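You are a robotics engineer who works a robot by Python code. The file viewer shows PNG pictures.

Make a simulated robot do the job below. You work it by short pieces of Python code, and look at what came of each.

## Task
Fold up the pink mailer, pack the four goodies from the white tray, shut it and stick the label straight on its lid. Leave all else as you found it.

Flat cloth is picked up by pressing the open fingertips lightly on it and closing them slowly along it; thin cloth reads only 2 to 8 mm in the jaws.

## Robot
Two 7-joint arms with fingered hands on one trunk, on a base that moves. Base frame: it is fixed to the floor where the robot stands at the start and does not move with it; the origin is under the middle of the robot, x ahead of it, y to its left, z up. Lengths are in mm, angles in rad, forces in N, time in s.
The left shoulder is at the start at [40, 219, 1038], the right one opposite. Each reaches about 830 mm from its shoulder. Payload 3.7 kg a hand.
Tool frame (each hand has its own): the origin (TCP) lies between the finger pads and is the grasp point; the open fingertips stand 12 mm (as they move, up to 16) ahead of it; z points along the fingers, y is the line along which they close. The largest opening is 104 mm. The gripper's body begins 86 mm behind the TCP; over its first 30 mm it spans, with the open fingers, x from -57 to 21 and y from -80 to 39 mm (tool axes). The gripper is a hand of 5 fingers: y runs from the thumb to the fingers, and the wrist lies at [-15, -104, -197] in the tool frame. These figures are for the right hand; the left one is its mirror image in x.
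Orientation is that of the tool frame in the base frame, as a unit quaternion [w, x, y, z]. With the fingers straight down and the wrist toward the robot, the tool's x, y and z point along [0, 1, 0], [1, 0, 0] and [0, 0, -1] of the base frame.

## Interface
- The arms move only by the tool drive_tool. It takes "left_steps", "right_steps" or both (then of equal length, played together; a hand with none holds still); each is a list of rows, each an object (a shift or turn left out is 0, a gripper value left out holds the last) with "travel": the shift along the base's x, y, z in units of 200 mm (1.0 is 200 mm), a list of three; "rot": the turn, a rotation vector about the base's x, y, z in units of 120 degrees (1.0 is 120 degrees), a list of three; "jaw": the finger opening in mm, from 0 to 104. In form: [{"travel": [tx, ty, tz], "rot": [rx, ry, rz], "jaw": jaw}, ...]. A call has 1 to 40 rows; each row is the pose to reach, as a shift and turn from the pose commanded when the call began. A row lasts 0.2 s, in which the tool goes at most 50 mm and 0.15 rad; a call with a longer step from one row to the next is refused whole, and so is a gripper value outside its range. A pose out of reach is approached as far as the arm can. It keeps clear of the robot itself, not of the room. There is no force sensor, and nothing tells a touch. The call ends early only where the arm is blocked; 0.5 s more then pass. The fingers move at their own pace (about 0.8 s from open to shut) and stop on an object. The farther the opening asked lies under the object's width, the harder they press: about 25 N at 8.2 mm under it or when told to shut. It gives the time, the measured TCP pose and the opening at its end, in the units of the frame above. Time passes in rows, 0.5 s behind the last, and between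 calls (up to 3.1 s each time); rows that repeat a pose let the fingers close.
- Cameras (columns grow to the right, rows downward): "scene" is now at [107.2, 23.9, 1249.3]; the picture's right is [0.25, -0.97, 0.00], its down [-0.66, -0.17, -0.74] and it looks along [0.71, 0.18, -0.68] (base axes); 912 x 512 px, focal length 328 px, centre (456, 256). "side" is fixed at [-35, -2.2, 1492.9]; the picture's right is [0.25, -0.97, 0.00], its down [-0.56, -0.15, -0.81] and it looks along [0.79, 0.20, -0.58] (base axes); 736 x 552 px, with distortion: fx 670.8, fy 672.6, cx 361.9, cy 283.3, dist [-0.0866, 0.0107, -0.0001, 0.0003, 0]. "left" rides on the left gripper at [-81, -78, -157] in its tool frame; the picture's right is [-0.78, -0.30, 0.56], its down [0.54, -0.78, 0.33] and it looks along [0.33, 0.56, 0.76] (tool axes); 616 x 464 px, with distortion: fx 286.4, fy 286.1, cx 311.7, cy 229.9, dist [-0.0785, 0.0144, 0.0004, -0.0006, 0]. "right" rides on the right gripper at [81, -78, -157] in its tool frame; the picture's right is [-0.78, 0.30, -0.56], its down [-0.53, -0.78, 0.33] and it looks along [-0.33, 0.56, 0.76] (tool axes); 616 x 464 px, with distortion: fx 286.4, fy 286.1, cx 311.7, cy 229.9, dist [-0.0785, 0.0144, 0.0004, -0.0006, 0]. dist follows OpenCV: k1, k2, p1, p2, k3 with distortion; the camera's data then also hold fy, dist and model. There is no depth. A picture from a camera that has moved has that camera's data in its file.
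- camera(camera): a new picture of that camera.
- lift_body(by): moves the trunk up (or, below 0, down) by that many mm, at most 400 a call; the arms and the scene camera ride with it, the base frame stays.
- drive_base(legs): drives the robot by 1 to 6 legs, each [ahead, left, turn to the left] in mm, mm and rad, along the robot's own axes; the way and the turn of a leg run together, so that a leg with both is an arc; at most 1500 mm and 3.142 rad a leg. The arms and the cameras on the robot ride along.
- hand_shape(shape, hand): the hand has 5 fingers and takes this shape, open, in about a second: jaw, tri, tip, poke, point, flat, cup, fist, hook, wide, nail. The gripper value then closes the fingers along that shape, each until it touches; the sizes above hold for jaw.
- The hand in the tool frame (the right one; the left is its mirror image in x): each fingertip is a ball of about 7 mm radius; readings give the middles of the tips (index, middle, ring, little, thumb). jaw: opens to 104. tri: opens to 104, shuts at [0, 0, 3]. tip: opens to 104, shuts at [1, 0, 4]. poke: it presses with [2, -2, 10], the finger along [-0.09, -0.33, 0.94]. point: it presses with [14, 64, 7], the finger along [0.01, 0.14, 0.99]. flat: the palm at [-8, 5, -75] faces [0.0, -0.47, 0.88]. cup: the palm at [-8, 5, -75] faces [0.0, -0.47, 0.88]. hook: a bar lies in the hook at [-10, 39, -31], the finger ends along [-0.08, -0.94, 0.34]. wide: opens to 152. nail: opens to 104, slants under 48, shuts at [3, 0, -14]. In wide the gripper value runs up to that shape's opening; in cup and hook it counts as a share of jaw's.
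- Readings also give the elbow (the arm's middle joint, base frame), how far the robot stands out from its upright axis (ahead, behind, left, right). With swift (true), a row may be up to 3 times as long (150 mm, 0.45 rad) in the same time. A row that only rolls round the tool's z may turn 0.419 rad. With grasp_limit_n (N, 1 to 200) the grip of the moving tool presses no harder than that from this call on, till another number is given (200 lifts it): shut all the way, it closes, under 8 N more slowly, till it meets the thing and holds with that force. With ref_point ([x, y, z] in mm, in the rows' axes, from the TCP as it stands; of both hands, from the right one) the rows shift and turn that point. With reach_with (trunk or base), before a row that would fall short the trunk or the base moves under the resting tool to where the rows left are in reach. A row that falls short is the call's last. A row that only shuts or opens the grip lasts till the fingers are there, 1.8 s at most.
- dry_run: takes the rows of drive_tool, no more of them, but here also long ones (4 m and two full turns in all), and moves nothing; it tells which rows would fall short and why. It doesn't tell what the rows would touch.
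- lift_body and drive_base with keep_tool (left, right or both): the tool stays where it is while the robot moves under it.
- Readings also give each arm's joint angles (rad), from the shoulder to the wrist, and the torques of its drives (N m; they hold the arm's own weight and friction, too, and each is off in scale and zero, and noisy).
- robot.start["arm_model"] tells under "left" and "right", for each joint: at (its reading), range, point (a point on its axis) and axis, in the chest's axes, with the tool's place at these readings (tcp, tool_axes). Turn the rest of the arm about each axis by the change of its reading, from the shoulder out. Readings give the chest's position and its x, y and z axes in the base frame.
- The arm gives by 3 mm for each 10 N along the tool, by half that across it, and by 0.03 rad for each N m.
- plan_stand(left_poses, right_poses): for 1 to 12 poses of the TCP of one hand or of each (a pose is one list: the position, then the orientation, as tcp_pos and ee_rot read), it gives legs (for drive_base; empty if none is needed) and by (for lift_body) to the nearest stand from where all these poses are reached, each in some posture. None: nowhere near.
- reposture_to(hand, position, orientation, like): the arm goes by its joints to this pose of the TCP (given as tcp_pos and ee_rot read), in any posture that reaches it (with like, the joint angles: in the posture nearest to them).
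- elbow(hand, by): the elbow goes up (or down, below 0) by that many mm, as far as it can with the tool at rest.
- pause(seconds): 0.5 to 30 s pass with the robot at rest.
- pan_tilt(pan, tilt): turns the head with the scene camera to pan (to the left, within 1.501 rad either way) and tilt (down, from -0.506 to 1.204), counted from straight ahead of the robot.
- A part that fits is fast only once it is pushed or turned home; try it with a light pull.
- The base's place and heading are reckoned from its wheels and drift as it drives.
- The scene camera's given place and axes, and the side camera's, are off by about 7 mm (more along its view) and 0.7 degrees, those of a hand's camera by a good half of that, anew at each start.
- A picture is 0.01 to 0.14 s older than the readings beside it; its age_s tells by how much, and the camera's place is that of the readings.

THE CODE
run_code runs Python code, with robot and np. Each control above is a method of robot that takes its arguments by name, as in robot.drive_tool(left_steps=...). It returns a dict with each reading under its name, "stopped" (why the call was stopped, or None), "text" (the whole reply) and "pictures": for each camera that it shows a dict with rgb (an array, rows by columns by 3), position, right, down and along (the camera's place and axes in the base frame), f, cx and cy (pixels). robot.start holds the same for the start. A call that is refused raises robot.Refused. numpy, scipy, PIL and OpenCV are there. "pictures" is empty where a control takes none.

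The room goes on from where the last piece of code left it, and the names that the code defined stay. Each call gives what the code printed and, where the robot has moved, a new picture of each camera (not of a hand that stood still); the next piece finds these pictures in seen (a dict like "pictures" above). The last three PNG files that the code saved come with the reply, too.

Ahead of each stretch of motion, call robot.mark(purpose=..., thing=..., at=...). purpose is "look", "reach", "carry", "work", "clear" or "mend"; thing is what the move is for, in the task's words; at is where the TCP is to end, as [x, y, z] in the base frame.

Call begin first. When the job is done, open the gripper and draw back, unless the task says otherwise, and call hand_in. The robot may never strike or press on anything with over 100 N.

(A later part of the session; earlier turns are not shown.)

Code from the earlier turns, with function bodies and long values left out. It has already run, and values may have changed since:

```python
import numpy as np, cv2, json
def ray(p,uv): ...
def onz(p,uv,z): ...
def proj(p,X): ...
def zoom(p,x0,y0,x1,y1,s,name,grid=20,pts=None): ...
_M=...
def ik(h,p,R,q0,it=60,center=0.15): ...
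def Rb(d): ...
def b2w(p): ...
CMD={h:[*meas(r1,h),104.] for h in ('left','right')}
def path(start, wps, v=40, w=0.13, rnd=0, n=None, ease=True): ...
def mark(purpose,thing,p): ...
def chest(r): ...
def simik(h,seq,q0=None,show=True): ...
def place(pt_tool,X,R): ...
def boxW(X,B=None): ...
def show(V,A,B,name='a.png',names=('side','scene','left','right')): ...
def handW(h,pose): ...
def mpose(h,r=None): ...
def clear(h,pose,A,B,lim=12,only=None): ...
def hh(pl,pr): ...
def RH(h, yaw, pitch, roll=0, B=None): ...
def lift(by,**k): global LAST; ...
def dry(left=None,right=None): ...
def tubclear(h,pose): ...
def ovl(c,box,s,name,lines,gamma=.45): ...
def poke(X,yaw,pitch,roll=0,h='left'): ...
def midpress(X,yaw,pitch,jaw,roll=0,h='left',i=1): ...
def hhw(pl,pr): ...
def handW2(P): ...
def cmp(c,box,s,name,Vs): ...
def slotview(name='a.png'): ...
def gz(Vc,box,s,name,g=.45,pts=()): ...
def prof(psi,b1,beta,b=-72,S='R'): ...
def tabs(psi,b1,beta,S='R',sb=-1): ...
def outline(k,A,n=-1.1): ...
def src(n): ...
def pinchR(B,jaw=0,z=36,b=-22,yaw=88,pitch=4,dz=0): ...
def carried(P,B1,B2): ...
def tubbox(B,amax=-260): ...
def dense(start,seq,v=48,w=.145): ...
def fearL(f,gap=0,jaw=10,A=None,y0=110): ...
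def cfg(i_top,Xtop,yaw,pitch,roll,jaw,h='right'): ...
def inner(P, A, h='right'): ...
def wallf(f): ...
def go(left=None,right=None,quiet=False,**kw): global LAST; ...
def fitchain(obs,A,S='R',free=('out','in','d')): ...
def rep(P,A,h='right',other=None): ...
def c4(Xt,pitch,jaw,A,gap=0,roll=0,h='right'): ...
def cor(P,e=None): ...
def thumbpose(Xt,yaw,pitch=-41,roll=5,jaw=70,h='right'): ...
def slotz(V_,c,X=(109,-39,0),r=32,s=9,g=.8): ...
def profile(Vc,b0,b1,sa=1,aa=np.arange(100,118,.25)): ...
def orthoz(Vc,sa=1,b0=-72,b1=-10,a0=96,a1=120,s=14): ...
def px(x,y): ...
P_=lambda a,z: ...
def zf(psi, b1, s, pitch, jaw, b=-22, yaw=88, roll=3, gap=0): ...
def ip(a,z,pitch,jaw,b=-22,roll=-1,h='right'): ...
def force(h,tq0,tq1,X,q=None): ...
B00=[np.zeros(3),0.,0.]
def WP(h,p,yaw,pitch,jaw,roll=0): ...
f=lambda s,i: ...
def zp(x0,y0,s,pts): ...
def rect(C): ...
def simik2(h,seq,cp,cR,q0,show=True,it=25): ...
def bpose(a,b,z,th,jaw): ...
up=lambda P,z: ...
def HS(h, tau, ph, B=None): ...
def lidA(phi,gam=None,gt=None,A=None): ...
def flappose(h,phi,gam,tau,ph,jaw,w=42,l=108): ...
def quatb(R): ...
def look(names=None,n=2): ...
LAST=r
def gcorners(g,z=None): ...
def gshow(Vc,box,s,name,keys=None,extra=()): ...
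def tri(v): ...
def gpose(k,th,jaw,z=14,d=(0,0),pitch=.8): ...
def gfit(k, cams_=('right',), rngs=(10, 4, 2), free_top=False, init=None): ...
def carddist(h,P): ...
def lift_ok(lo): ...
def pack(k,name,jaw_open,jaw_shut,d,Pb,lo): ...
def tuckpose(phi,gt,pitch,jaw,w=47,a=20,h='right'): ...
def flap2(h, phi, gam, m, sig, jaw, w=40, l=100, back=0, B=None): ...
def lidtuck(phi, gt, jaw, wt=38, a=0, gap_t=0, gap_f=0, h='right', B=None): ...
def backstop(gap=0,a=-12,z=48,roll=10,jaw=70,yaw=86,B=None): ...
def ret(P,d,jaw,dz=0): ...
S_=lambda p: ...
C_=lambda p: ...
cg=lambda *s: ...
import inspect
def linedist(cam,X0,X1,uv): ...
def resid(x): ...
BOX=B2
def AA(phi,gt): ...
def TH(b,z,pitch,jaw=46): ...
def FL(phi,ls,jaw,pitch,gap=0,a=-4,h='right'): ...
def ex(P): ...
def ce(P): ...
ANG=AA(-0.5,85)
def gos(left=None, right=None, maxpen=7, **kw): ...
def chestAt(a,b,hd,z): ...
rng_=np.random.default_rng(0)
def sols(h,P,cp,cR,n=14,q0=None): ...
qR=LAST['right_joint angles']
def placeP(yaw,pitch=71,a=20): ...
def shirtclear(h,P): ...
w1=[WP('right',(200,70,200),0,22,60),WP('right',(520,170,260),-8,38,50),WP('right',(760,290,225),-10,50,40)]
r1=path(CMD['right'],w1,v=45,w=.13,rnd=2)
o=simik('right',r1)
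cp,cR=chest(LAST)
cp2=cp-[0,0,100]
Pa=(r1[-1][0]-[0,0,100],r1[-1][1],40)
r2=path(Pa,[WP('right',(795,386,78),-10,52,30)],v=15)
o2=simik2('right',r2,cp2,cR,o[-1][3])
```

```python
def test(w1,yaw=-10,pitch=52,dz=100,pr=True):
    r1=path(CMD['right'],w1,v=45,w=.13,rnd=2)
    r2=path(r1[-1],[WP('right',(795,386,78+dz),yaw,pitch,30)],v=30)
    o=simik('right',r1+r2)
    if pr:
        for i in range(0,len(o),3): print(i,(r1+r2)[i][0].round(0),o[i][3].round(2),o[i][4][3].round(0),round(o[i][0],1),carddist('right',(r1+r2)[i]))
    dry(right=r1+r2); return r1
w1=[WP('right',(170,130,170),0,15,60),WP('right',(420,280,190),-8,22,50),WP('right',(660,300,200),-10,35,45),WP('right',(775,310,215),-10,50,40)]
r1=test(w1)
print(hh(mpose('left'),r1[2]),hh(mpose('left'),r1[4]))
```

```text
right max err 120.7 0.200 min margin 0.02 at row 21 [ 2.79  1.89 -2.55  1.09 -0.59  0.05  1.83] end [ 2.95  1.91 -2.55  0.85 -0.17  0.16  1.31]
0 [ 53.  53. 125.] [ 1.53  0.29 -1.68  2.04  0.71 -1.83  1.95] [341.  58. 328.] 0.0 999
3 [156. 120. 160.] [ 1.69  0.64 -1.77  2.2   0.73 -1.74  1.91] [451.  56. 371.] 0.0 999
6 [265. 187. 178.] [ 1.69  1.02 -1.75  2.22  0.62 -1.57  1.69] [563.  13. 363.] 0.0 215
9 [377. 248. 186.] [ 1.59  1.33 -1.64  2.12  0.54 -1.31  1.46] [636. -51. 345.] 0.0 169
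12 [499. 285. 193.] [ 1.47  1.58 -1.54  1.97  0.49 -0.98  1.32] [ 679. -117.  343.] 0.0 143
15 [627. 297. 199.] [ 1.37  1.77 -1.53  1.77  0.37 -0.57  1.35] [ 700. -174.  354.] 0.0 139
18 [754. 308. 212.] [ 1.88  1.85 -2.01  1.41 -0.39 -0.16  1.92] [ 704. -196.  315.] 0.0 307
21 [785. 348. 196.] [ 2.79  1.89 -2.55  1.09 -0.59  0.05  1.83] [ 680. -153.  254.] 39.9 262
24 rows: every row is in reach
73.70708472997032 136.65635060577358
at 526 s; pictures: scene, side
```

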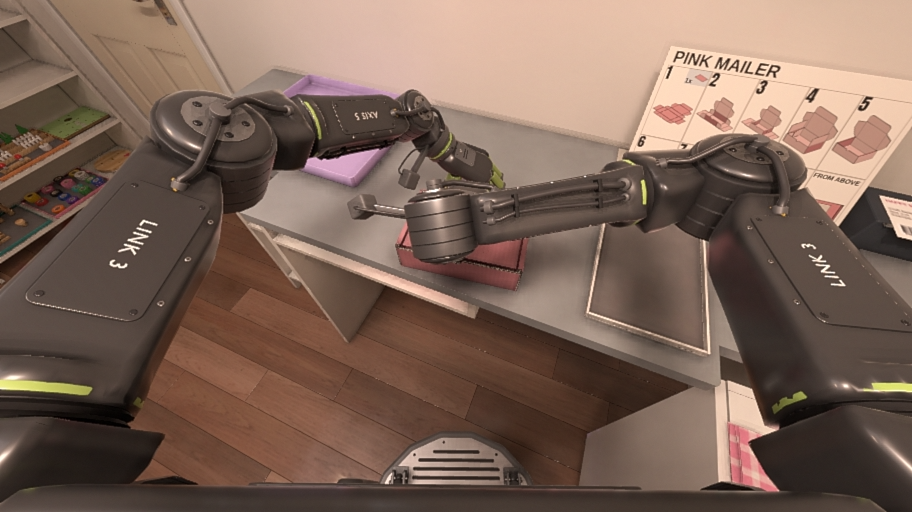

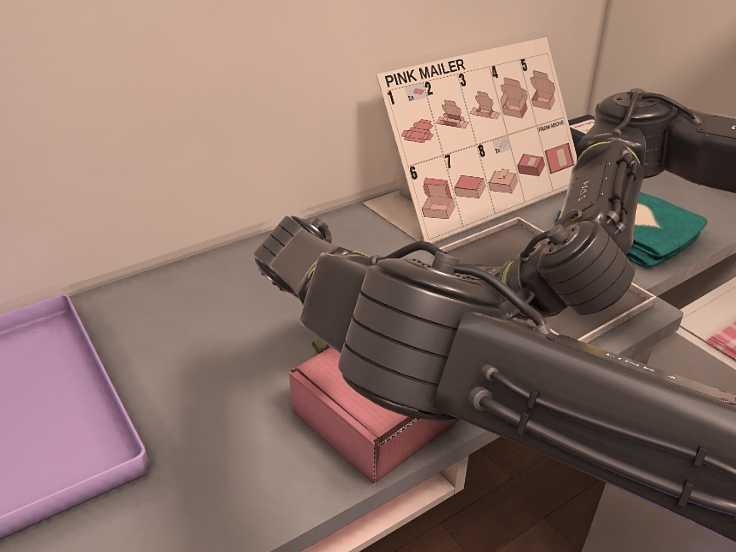

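```python
L0=CMD['left']
wl=[(L0[0]+np.array([-4,16,25]),L0[1],70),(np.array([-40,195,130.]),L0[1],60),(np.array([-130,120,235.]),RH('left',70,0,8,BOX),40)]
l1=path(L0,wl,v=25,w=.13,rnd=1)
simik('left',l1)
N=max(len(l1),len(r1)); l1p=l1+[l1[-1]]*(N-len(l1))
print('hh',min(hh(a,b) for a,b in zip(l1p,r1)),'tub',min(tubclear('left',P) for P in l1),[clear('left',P,ANG,BOX,15,only=['back','lid']) for P in l1[:5]])
dry(left=l1,right=r1)
```

```text
left max err 0.0 0.000 min margin 0.45 at row 0 [ 1.57  0.05 -2.04  0.7  -0.55  0.88  1.58] end [ 1.79  0.56 -1.67  1.17 -0.97  1.16  2.15]
hh 61.33103675326487 tub 187 [{'back': (10.3, (0, -48, -17)), 'lid': (10.4, (0, -48, -17))}, {}, {}, {}, {}]
20 rows: every row is in reach
at 526 s; pictures: scene, side
```

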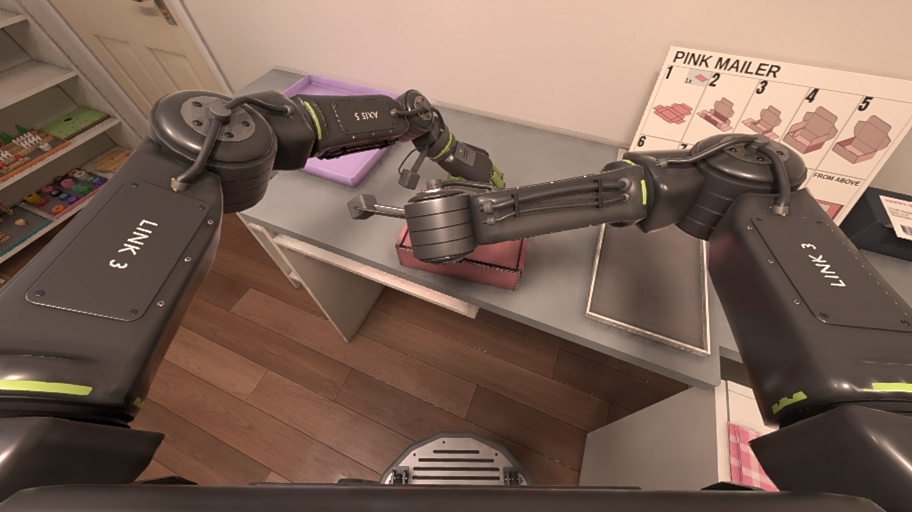

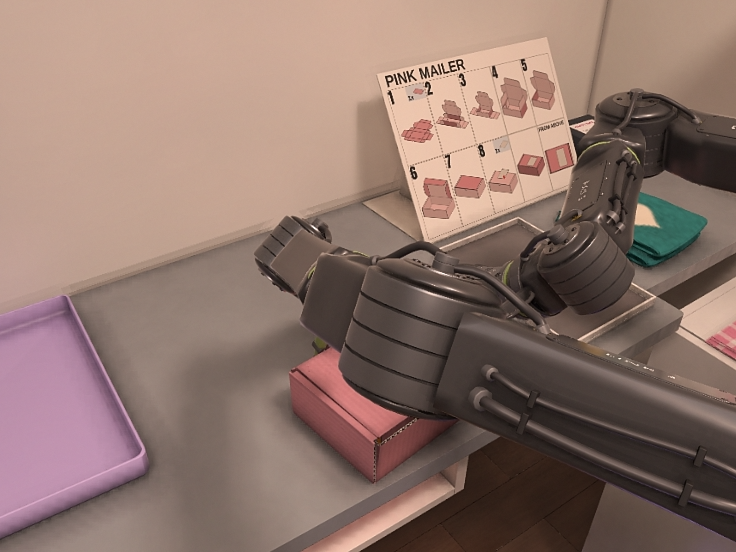

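```python
mark('reach','label',r1[-1][0])
gos(left=l1,right=r1)
print(LAST['right_elbow'],b2w(LAST['right_elbow']))
V=look(['scene','side','left','right'],2); VA=V
show(V,ANG,BOX,'a.png')
zoom(V['right'],0,0,616,464,2,'b.png',50)
```

```text
left rows 12 least clearance 10.3 end [-130.  120.  235.]
right rows 20 least clearance 40.5 end [775. 310. 215.]
left p [-128.4  114.8  234.4] err [ 1.6 -5.2 -0.6] rot err [-0.1  0.2  0.1] gap 40.6 q [ 2.07  0.49 -2.2   1.19 -0.48  0.97  1.93]
   tips [[-6.6, 27.2, 4.5], [11.4, 27.0, 4.0], [27.6, 27.7, 0.7], [41.9, 29.8, -12.8], [0.0, -27.7, 3.0]] tq [15.6, -1.77, 4.92, -3.97, 0.49, -0.49, 0.0]
right p [777.9 308.3 219.1] err [ 2.9 -1.7  4.1] rot err [-0.5 -0.1  0.1] gap 40.4 q [ 2.14  1.88 -2.14  1.32 -0.14 -0.06  1.55]
   tips [[6.1, 27.4, 3.3], [-11.2, 27.2, 4.7], [-27.4, 27.8, -0.2], [-41.5, 29.3, -12.8], [0.0, -28.3, 2.7]] tq [3.24, -10.55, 4.08, 1.17, -0.06, 0.28, 0.01]
t 530.7 stopped None chest [392.7, -367.7, 1205.8]
[878.3, -563.3, 1153.5] [ 699.62537078 -197.91606863  290.5       ]
at 531 s; pictures: scene, right, left, side, a.png, b.png
```

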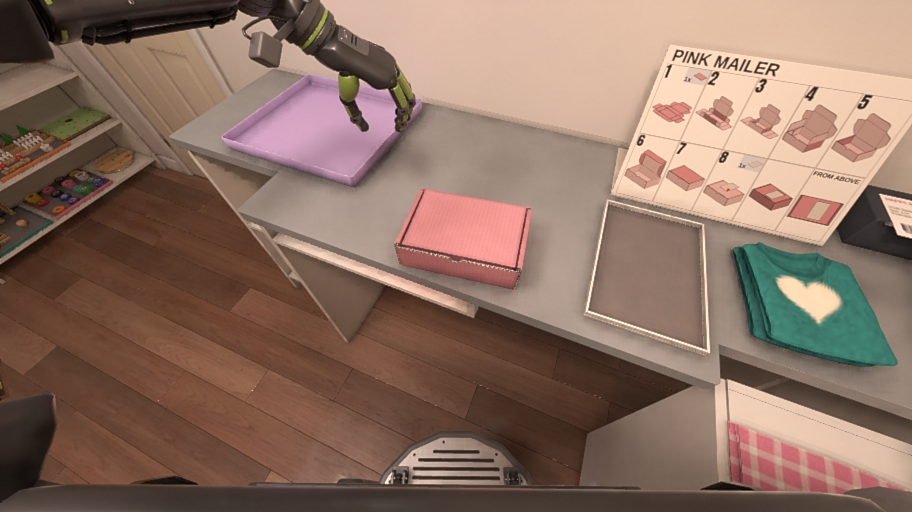

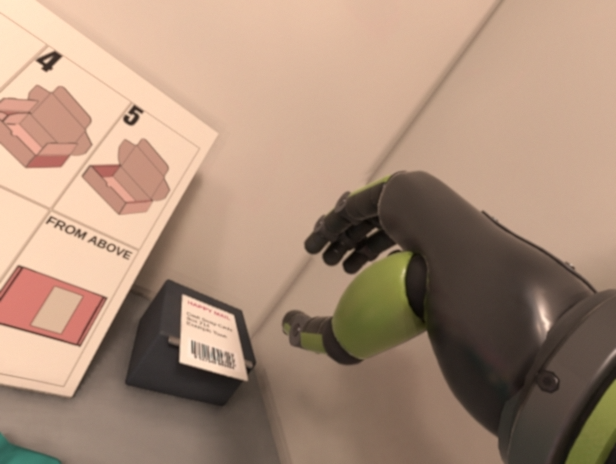

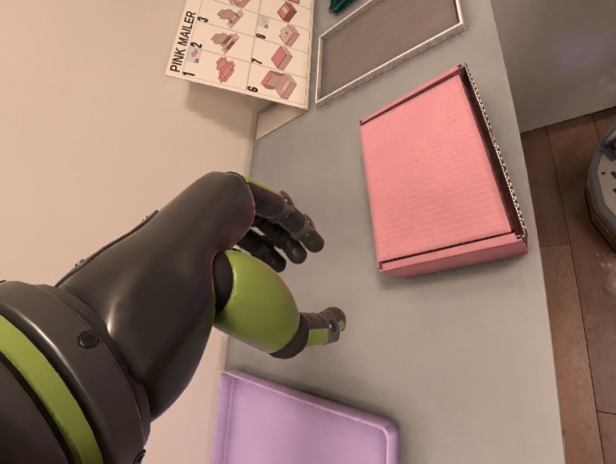

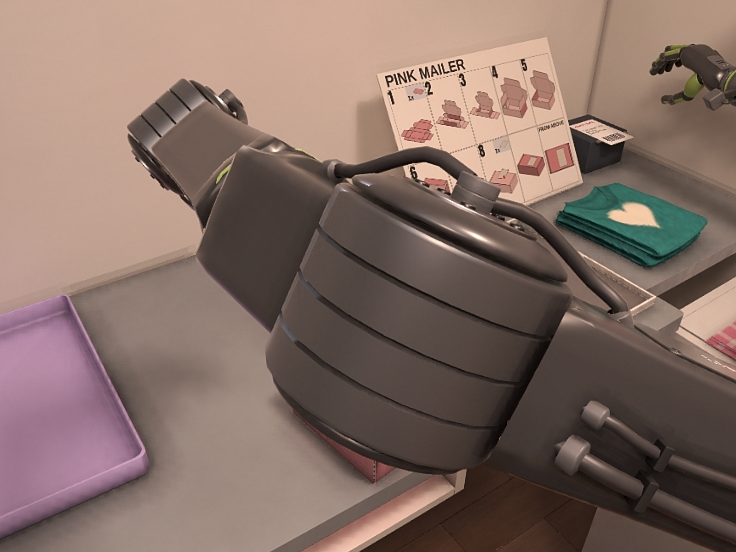

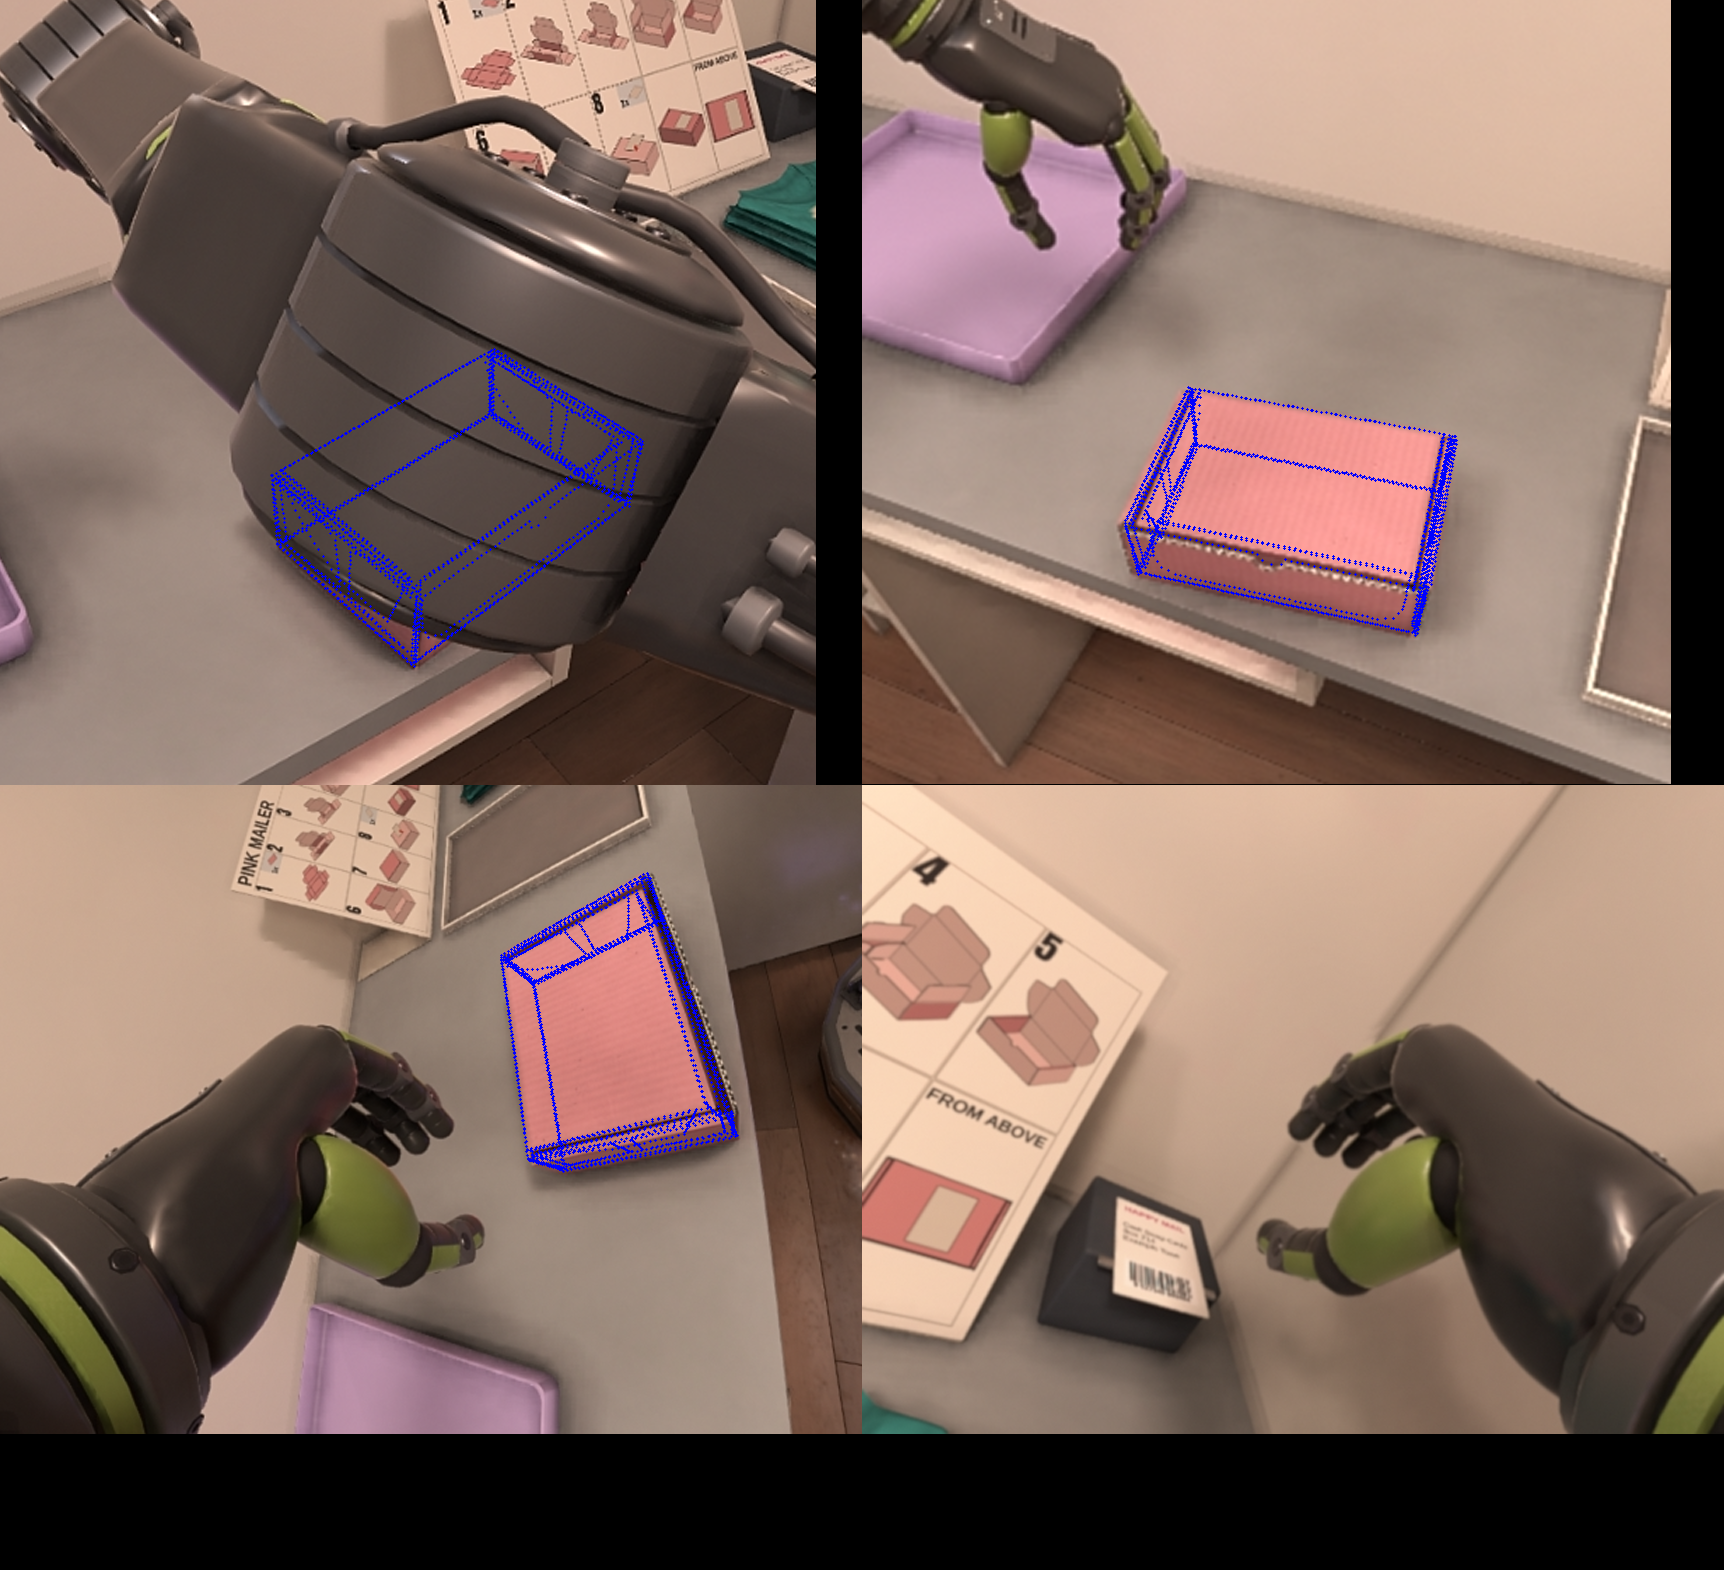

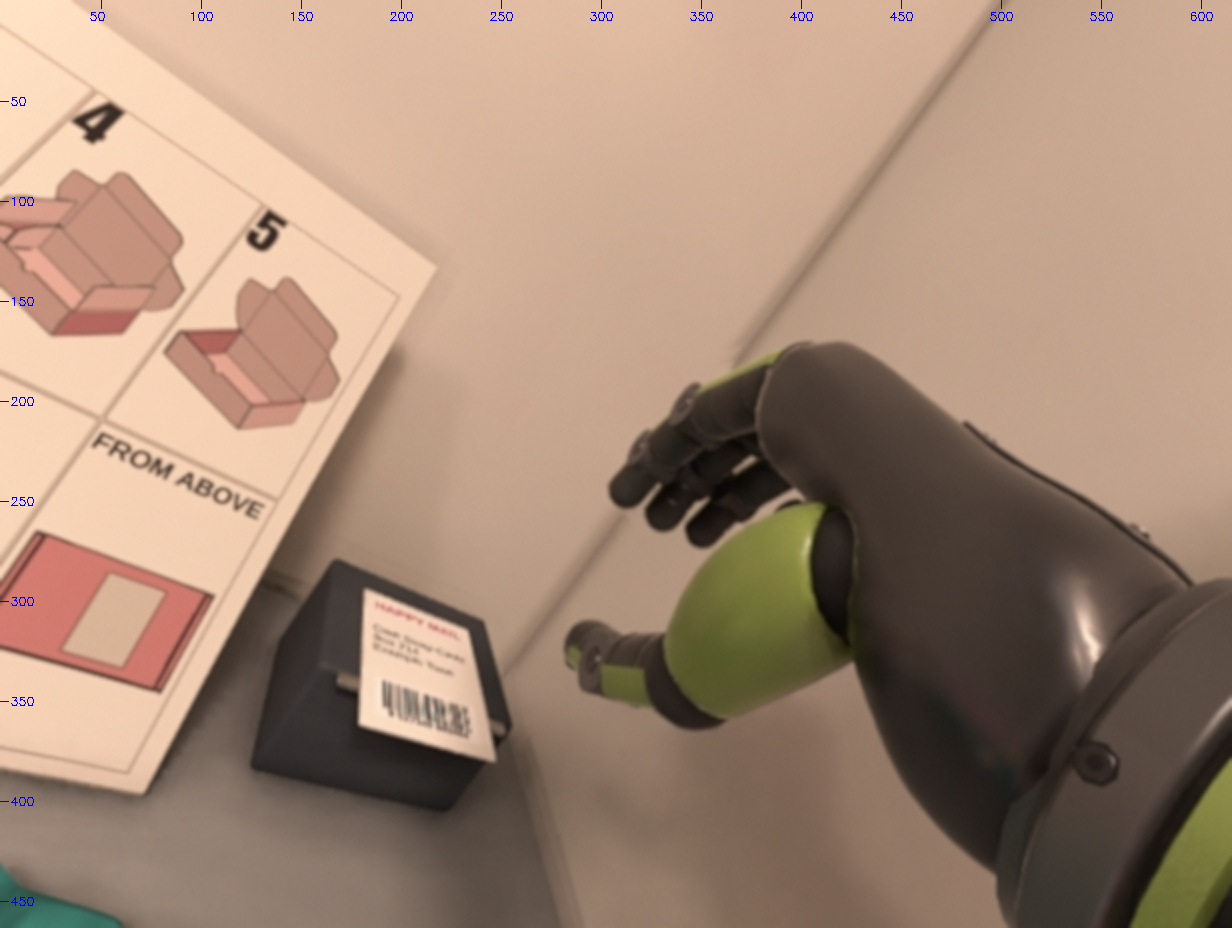

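```python
zoom(V['right'],115,265,275,415,7,'a.png',10)
zoom(V['side'],560,105,650,180,12,'b.png',10)
zoom(V['right'],0,250,120,360,9,'c.png',10)
print(onz(V['right'],(253,337),-2))
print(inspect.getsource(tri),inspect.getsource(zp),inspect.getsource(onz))
```

```text
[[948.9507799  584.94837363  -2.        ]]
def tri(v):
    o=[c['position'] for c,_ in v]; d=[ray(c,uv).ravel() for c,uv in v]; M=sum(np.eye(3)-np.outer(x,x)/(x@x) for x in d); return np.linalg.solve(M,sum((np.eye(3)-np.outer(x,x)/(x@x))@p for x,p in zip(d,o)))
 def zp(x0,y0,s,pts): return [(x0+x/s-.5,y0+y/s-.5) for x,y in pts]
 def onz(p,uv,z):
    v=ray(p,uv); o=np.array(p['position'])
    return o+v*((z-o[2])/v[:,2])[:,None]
at 531 s; pictures: a.png, b.png, c.png
```

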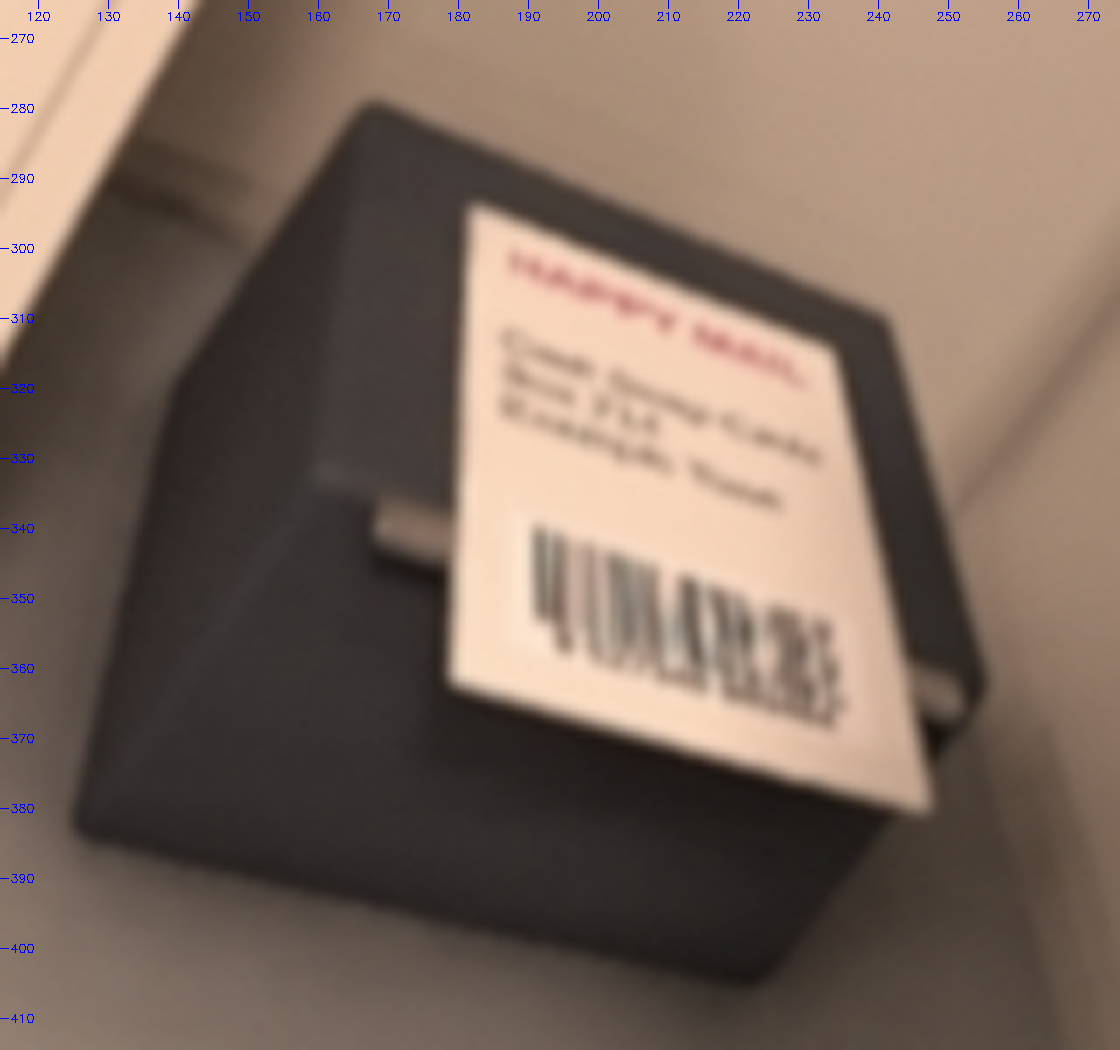

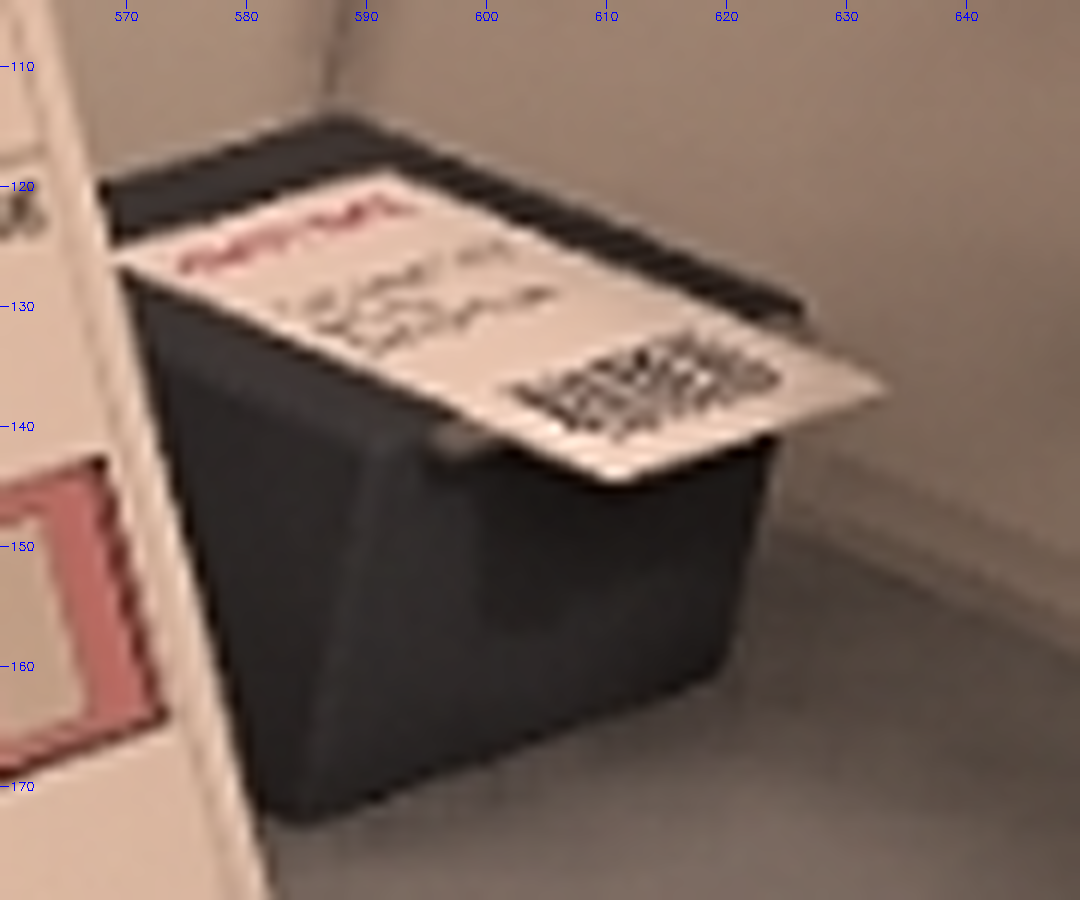

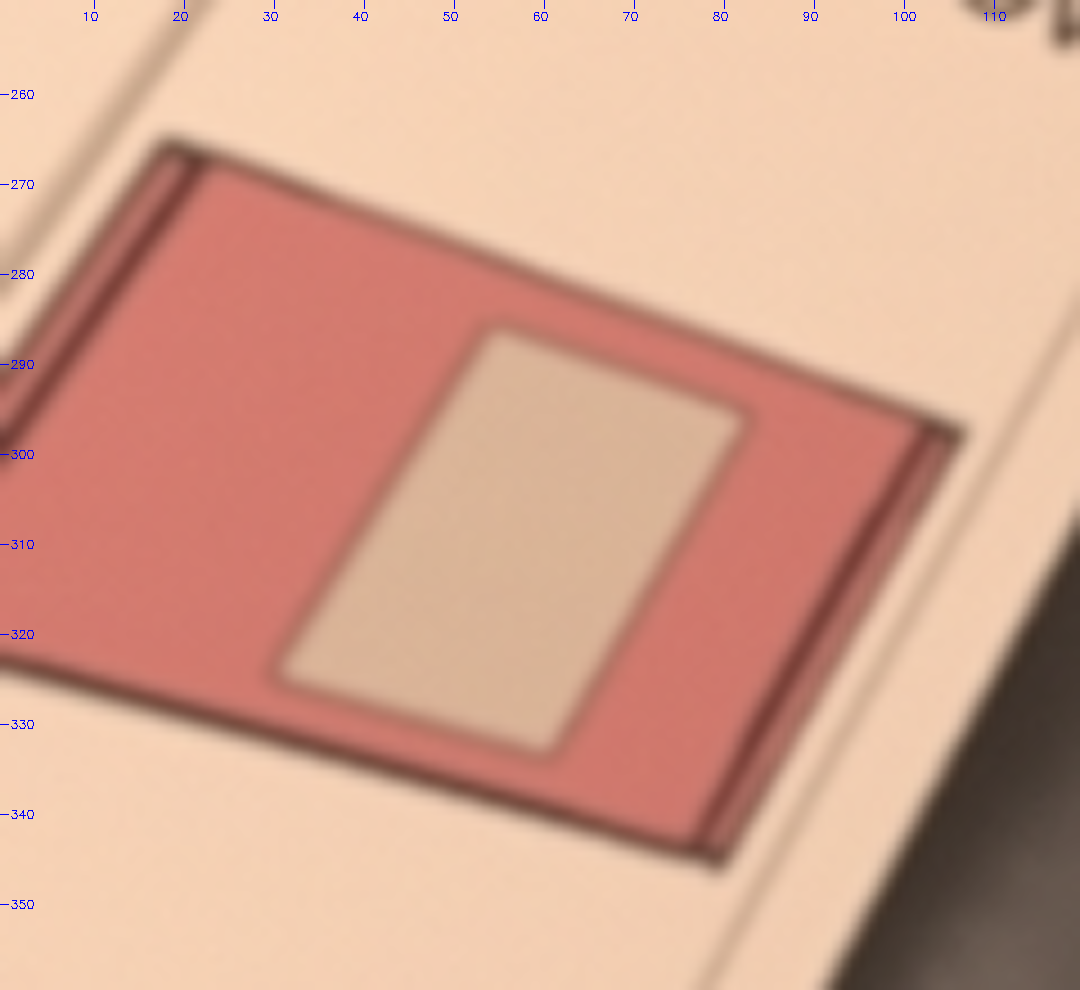

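```python
r_=zp(115,265,7,[(470,201),(835,351),(935,815),(447,685),(372,545),(968,722),(72,835),(762,990),(315,478),(990,685),(368,95),(888,320)])
s_=zp(560,105,12,[(104,254),(388,168),(893,388),(612,485),(455,458),(822,330),(298,830),(722,682),(372,438),(808,305),None or (0,0),(335,110)])
nm=['farL','farR','nearR','nearL','barL','barR','botL','botR','topL','topR','backL','backR']
for n_,a_,b_ in zip(nm,r_,s_):
    X=tri([(V['right'],a_),(V['side'],b_)]); print(n_,X.round(1),(proj(V['right'],X[None])[0]-a_).round(1),(proj(V['side'],X[None])[0]-b_).round(1),onz(V['right'],a_,78).round(1))
# card plane rectification
cc=zp(0,250,9,[(165,133),(970,428),(720,875),(0,660),(490,320),(755,410),(552,762),(268,680),(205,160),(928,425)])
n=np.array([0,-264.,146.]); n/=np.linalg.norm(n); o=V['right']['position']; u2=np.array([0,146.,264]);u2/=np.linalg.norm(u2)
Q=[]
for uv in cc:
    d=ray(V['right'],uv).ravel(); X=o+d*((np.array([0,375,2])-o)@n)/(d@n); Q.append([X[0],(X-[0,375,2])@u2])
Q=np.array(Q); print(Q.round(1))
sc=232/np.linalg.norm(Q[1]-Q[0]); ex_=(Q[1]-Q[0])/np.linalg.norm(Q[1]-Q[0]); ey_=np.array([-ex_[1],ex_[0]])
print((np.c_[(Q-(Q[0]+Q[1])/2)@ex_,(Q-(Q[0]+Q[1])/2)@ey_]*sc).round(1))
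```

```text
farL [763.5 488.4  78. ] [-0.3  0.4] [-0.1 -0.3] [[763.8 489.5  78. ]]
farR [838.6 486.7  79. ] [-0.2  0.3] [-0.  -0.2] [[839.9 489.3  78. ]]
nearR [839.3 374.5  77.1] [-0.1  0.8] [-0.2 -0.4] [[838.8 374.5  78. ]]
nearL [764.7 375.5  75.6] [-0.2  0.5] [-0.1 -0.2] [[763.6 373.4  78. ]]
barL [754.2 400.   73.6] [-0.1  0.2] [-0.1 -0.1] [[752.2 394.6  78. ]]
barR [851.6 398.6  76. ] [-0.1  0.2] [-0.1 -0.2] [[849.8 396.4  78. ]]
botL [745.8 411.1   1.8] [-0.3  1.1] [-0.3 -0.5] [[723.3 337.1  78. ]]
botR [861.3 410.    2.3] [-0.2  1.7] [-0.5 -0.7] [[805.3 337.3  78. ]]
topL [745.2 410.4  74.4] [ 0.4 -0.9] [0.1 0.3] [[743.5 404.1  78. ]]
topR [856.4 406.   77.6] [-0.2  0.7] [-0.1 -0.4] [[856.6 406.7  78. ]]
backL [738.5 492.6 108.4] [  8.6 -14.2] [1.5 9. ] [[743.2 510.5  78. ]]
backR [859.  515.5  75.4] [ 0.2 -0.3] [-0.   0.2] [[855.8 509.3  78. ]]
[[618.2  92.1]
 [689.   93.3]
 [689.6  47.4]
 [630.7  47.6]
 [648.   87.1]
 [671.3  87.8]
 [672.   52.6]
 [648.6  52.2]
 [621.9  91.2]
 [685.5  92.1]]
[[-116.     0. ]
 [ 116.     0. ]
 [ 115.4 -150.4]
 [ -77.5 -146.7]
 [ -18.8  -18.1]
 [  57.7  -16.9]
 [  58.1 -132.4]
 [ -18.5 -132.4]
 [-103.9   -3.2]
 [ 104.4   -3.5]]
at 531 s; pictures: none, as the robot has not moved
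```

```python
def LG(yaw,pitch,jaw,b=392,z=77,a=801.5):
    R=RH('right',yaw,pitch,0,B00); return (place((0,0,3.5),(a,b,z),R),R,jaw)
def dz_(sq,d): return [(P[0]+[0,0,d],P[1],P[2]) for P in sq]
def dispclear(P,h='right'):
    C,Rr,Ct=handW(h,P)
    def bd(lo,hi): 
        d=np.linalg.norm(np.maximum(0,np.maximum(np.array(lo)-C,C-np.array(hi))),axis=1)-Rr; i=d.argmin(); return round(float(d[i]),1),tuple(int(x) for x in Ct[i])
    return bd((744,408,-2),(860,514,76)),bd((753,399,72),(852,410,76)),bd((764,375,76.5),(839,487,77))
for yaw,pitch in [(-10,52),(-5,52),(0,52),(-10,55)]:
    sq=path(CMD['right'],dz_([LG(yaw,pitch,40,b=350,z=84),LG(yaw,pitch,40)],100),v=20)
    print(yaw,pitch,shirtclear('right',LG(yaw,pitch,40)),shirtclear('right',LG(yaw,pitch,40,b=350,z=84)),dispclear(LG(yaw,pitch,40)),dispclear(LG(yaw,pitch,6))); dry(right=sq)
```

```text
-10 52 7 14 ((14.8, (6, 27, 4)), (14.8, (6, 27, 4)), (12.6, (0, -30, -2))) ((5.0, (6, 11, 4)), (2.2, (6, 11, 4)), (-0.0, (0, -17, -4)))
6 rows: every row is in reach
-5 52 7 14 ((14.8, (6, 27, 4)), (14.8, (6, 27, 4)), (12.7, (0, -30, -2))) ((5.3, (6, 11, 4)), (2.2, (6, 11, 4)), (-0.0, (0, -17, -4)))
6 rows: every row is in reach
0 52 7 14 ((14.8, (6, 27, 4)), (14.8, (6, 27, 4)), (12.7, (0, -30, -2))) ((5.7, (6, 11, 4)), (2.2, (6, 11, 4)), (-0.0, (0, -17, -4)))
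6 rows: right hand would fall short: row 6 (row 6: the arm is stretched; short by 5.0 mm and 0.0 rad; the last pose is in reach with the trunk moved by -50.0 mm; with reach_with the robot looks for a place from which the rows are in reach)
-10 55 5 12 ((15.6, (6, 27, 4)), (15.6, (6, 27, 4)), (13.5, (0, -30, -2))) ((5.6, (6, 11, 4)), (2.5, (6, 11, 4)), (0.7, (0, -11, 3)))
6 rows: every row is in reach
at 531 s; pictures: scene, side
```

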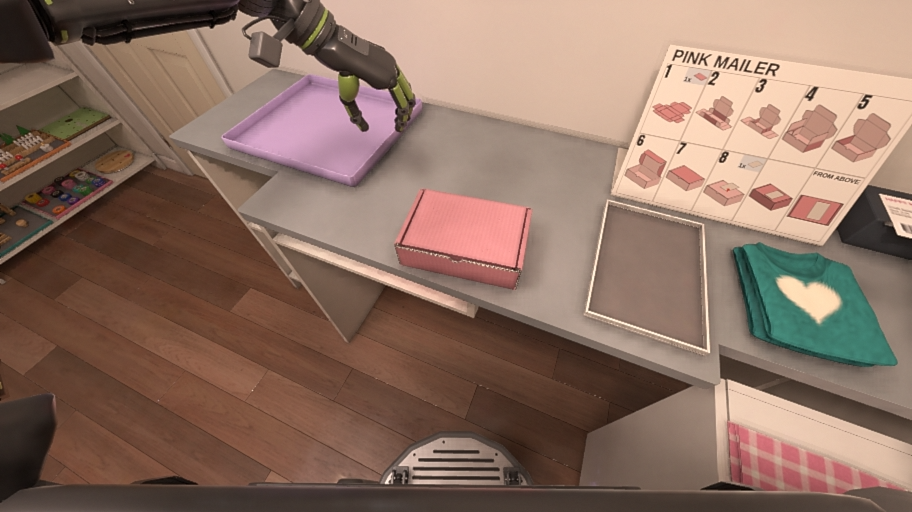

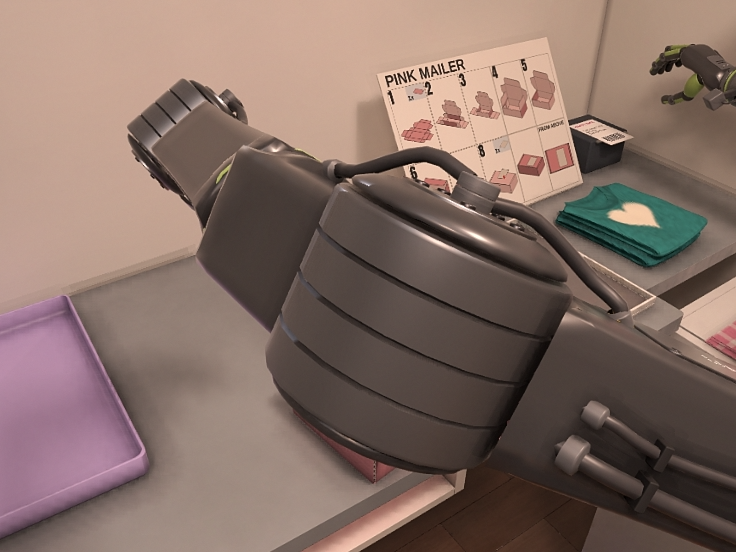

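```python
zoom(V['scene'],720,230,912,380,5,'a.png',20)
zoom(V['side'],545,170,720,280,6,'b.png',20)
for nm_,a_,b_ in [('nearR',(894,360),(706,219)),('heart tip',(818,323),(659,227)),('farR',(843,263),(619,184))]:
    X=tri([(V['scene'],a_),(V['side'],b_)]); print(nm_,X.round(1),(proj(V['scene'],X[None])[0]-a_).round(1),onz(V['scene'],a_,30).round(0))
print(onz(V['right'],[(0,433),(12,446),(60,462)],30).round(0))
```

```text
nearR [719.  117.4  43.9] [-0.4  1.4] [[735. 132.  30.]]
heart tip [634.8 153.3  35. ] [-0.1  0.2] [[640. 158.  30.]]
farR [676.4 280.9  56. ] [-1.3  2. ] [[706. 318.  30.]]
[[671. 325.  30.]
 [680. 318.  30.]
 [709. 312.  30.]]
at 531 s; pictures: a.png, b.png
```

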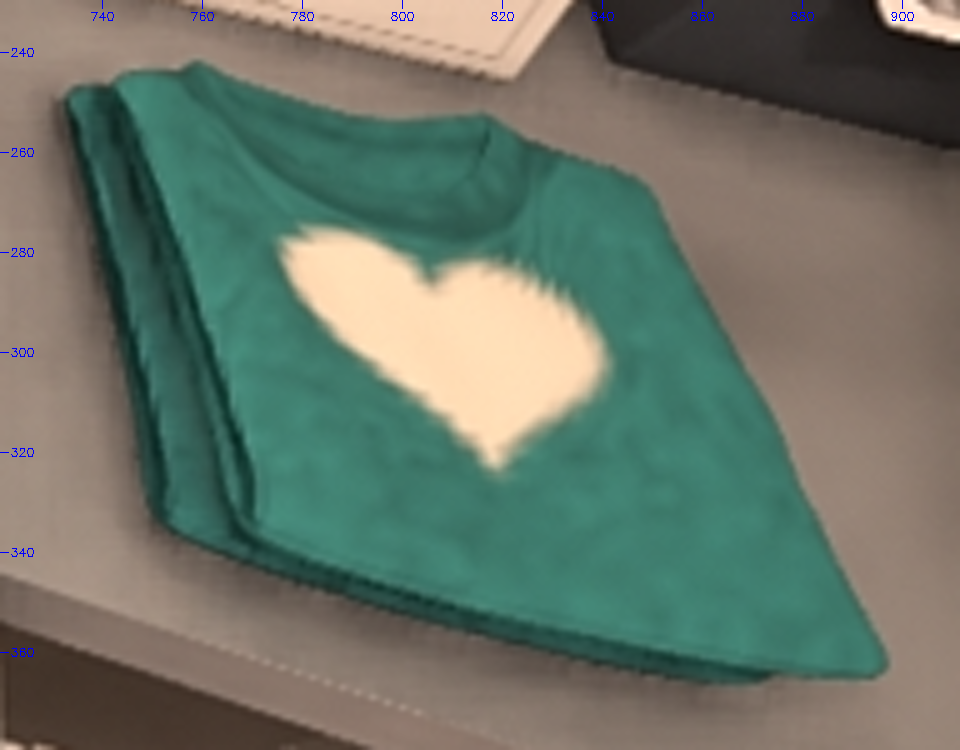

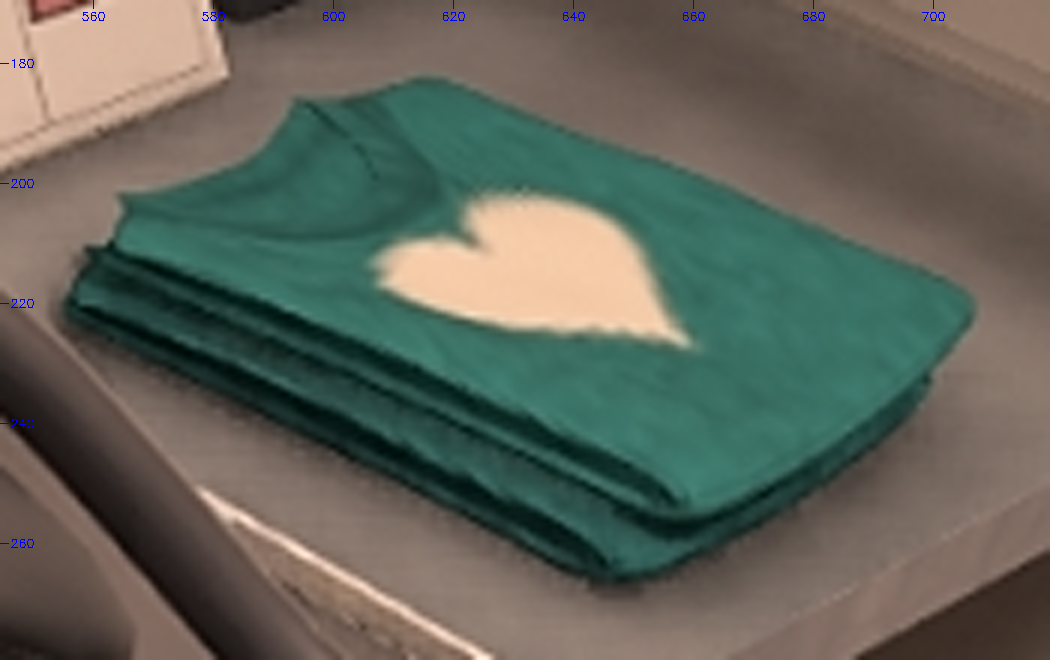

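```python
def shirtclear(h,P):
    C,Rr,Ct=handW(h,P); d=np.sqrt((np.maximum(0,540-C[:,0])+np.maximum(0,C[:,0]-745))**2+(np.maximum(0,110-C[:,1])+np.maximum(0,C[:,1]-330))**2+np.maximum(0,C[:,2]-42)**2)-Rr; return round(float(d.min()))
Pl=dz_([CMD['left']],-105)[0]; Pr=dz_([CMD['right']],-105)[0]
print(clear('left',Pl,ANG,BOX,60),tubclear('left',Pl),shirtclear('right',Pr),dispclear(Pr))
sq=path(CMD['right'],dz_([LG(-6,56,36,b=350,z=82),LG(-6,56,36)],105),v=20); dry(right=sq)
mark('reach','label',Pr[0])
lift(-105)
V=look(['scene','side','left','right'],2); VB=V
zoom(V['right'],150,170,390,400,5,'a.png',10)
```

```text
{'back': (60.0, (11, 27, 4)), 'lid': (55.8, (-6, 27, 4)), 'eBL': (54.0, (-6, 27, 4)), 'dustL': (55.9, (-6, 27, 4)), 'outL': (51.1, (-6, 27, 4)), 'spL': (51.3, (-6, 27, 4)), 'inL': (52.8, (-6, 27, 4))} 136 44 ((85.7, (6, 27, 4)), (78.4, (6, 27, 4)), (60.1, (6, 27, 4)))
6 rows: every row is in reach
left p [-128.1  114.9  128.8] err [ 1.9 -5.1 -1.2] rot err [0.1 0.3 0.1] gap 40.6 q [ 2.06  0.49 -2.19  1.19 -0.49  0.98  1.94]
   tips [[-6.6, 27.2, 4.5], [11.4, 27.0, 4.0], [27.6, 27.7, 0.7], [41.9, 29.8, -12.8], [0.0, -27.7, 3.0]] tq [15.53, -1.91, 5.67, -4.08, 0.5, -0.59, 0.01]
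right p [777.2 309.5 113.9] err [ 2.2 -0.5  3.9] rot err [-0.   0.1  0.1] gap 40.4 q [ 2.17  1.89 -2.16  1.32 -0.18 -0.06  1.58]
   tips [[6.1, 27.4, 3.3], [-11.2, 27.2, 4.7], [-27.4, 27.8, -0.2], [-41.5, 29.3, -12.8], [0.0, -28.3, 2.7]] tq [3.88, -11.17, 4.03, 1.05, -0.22, 0.3, 0.0]
t 532.6 stopped None chest [392.7, -367.6, 1101.6]
at 533 s; pictures: scene, right, left, side, a.png
```

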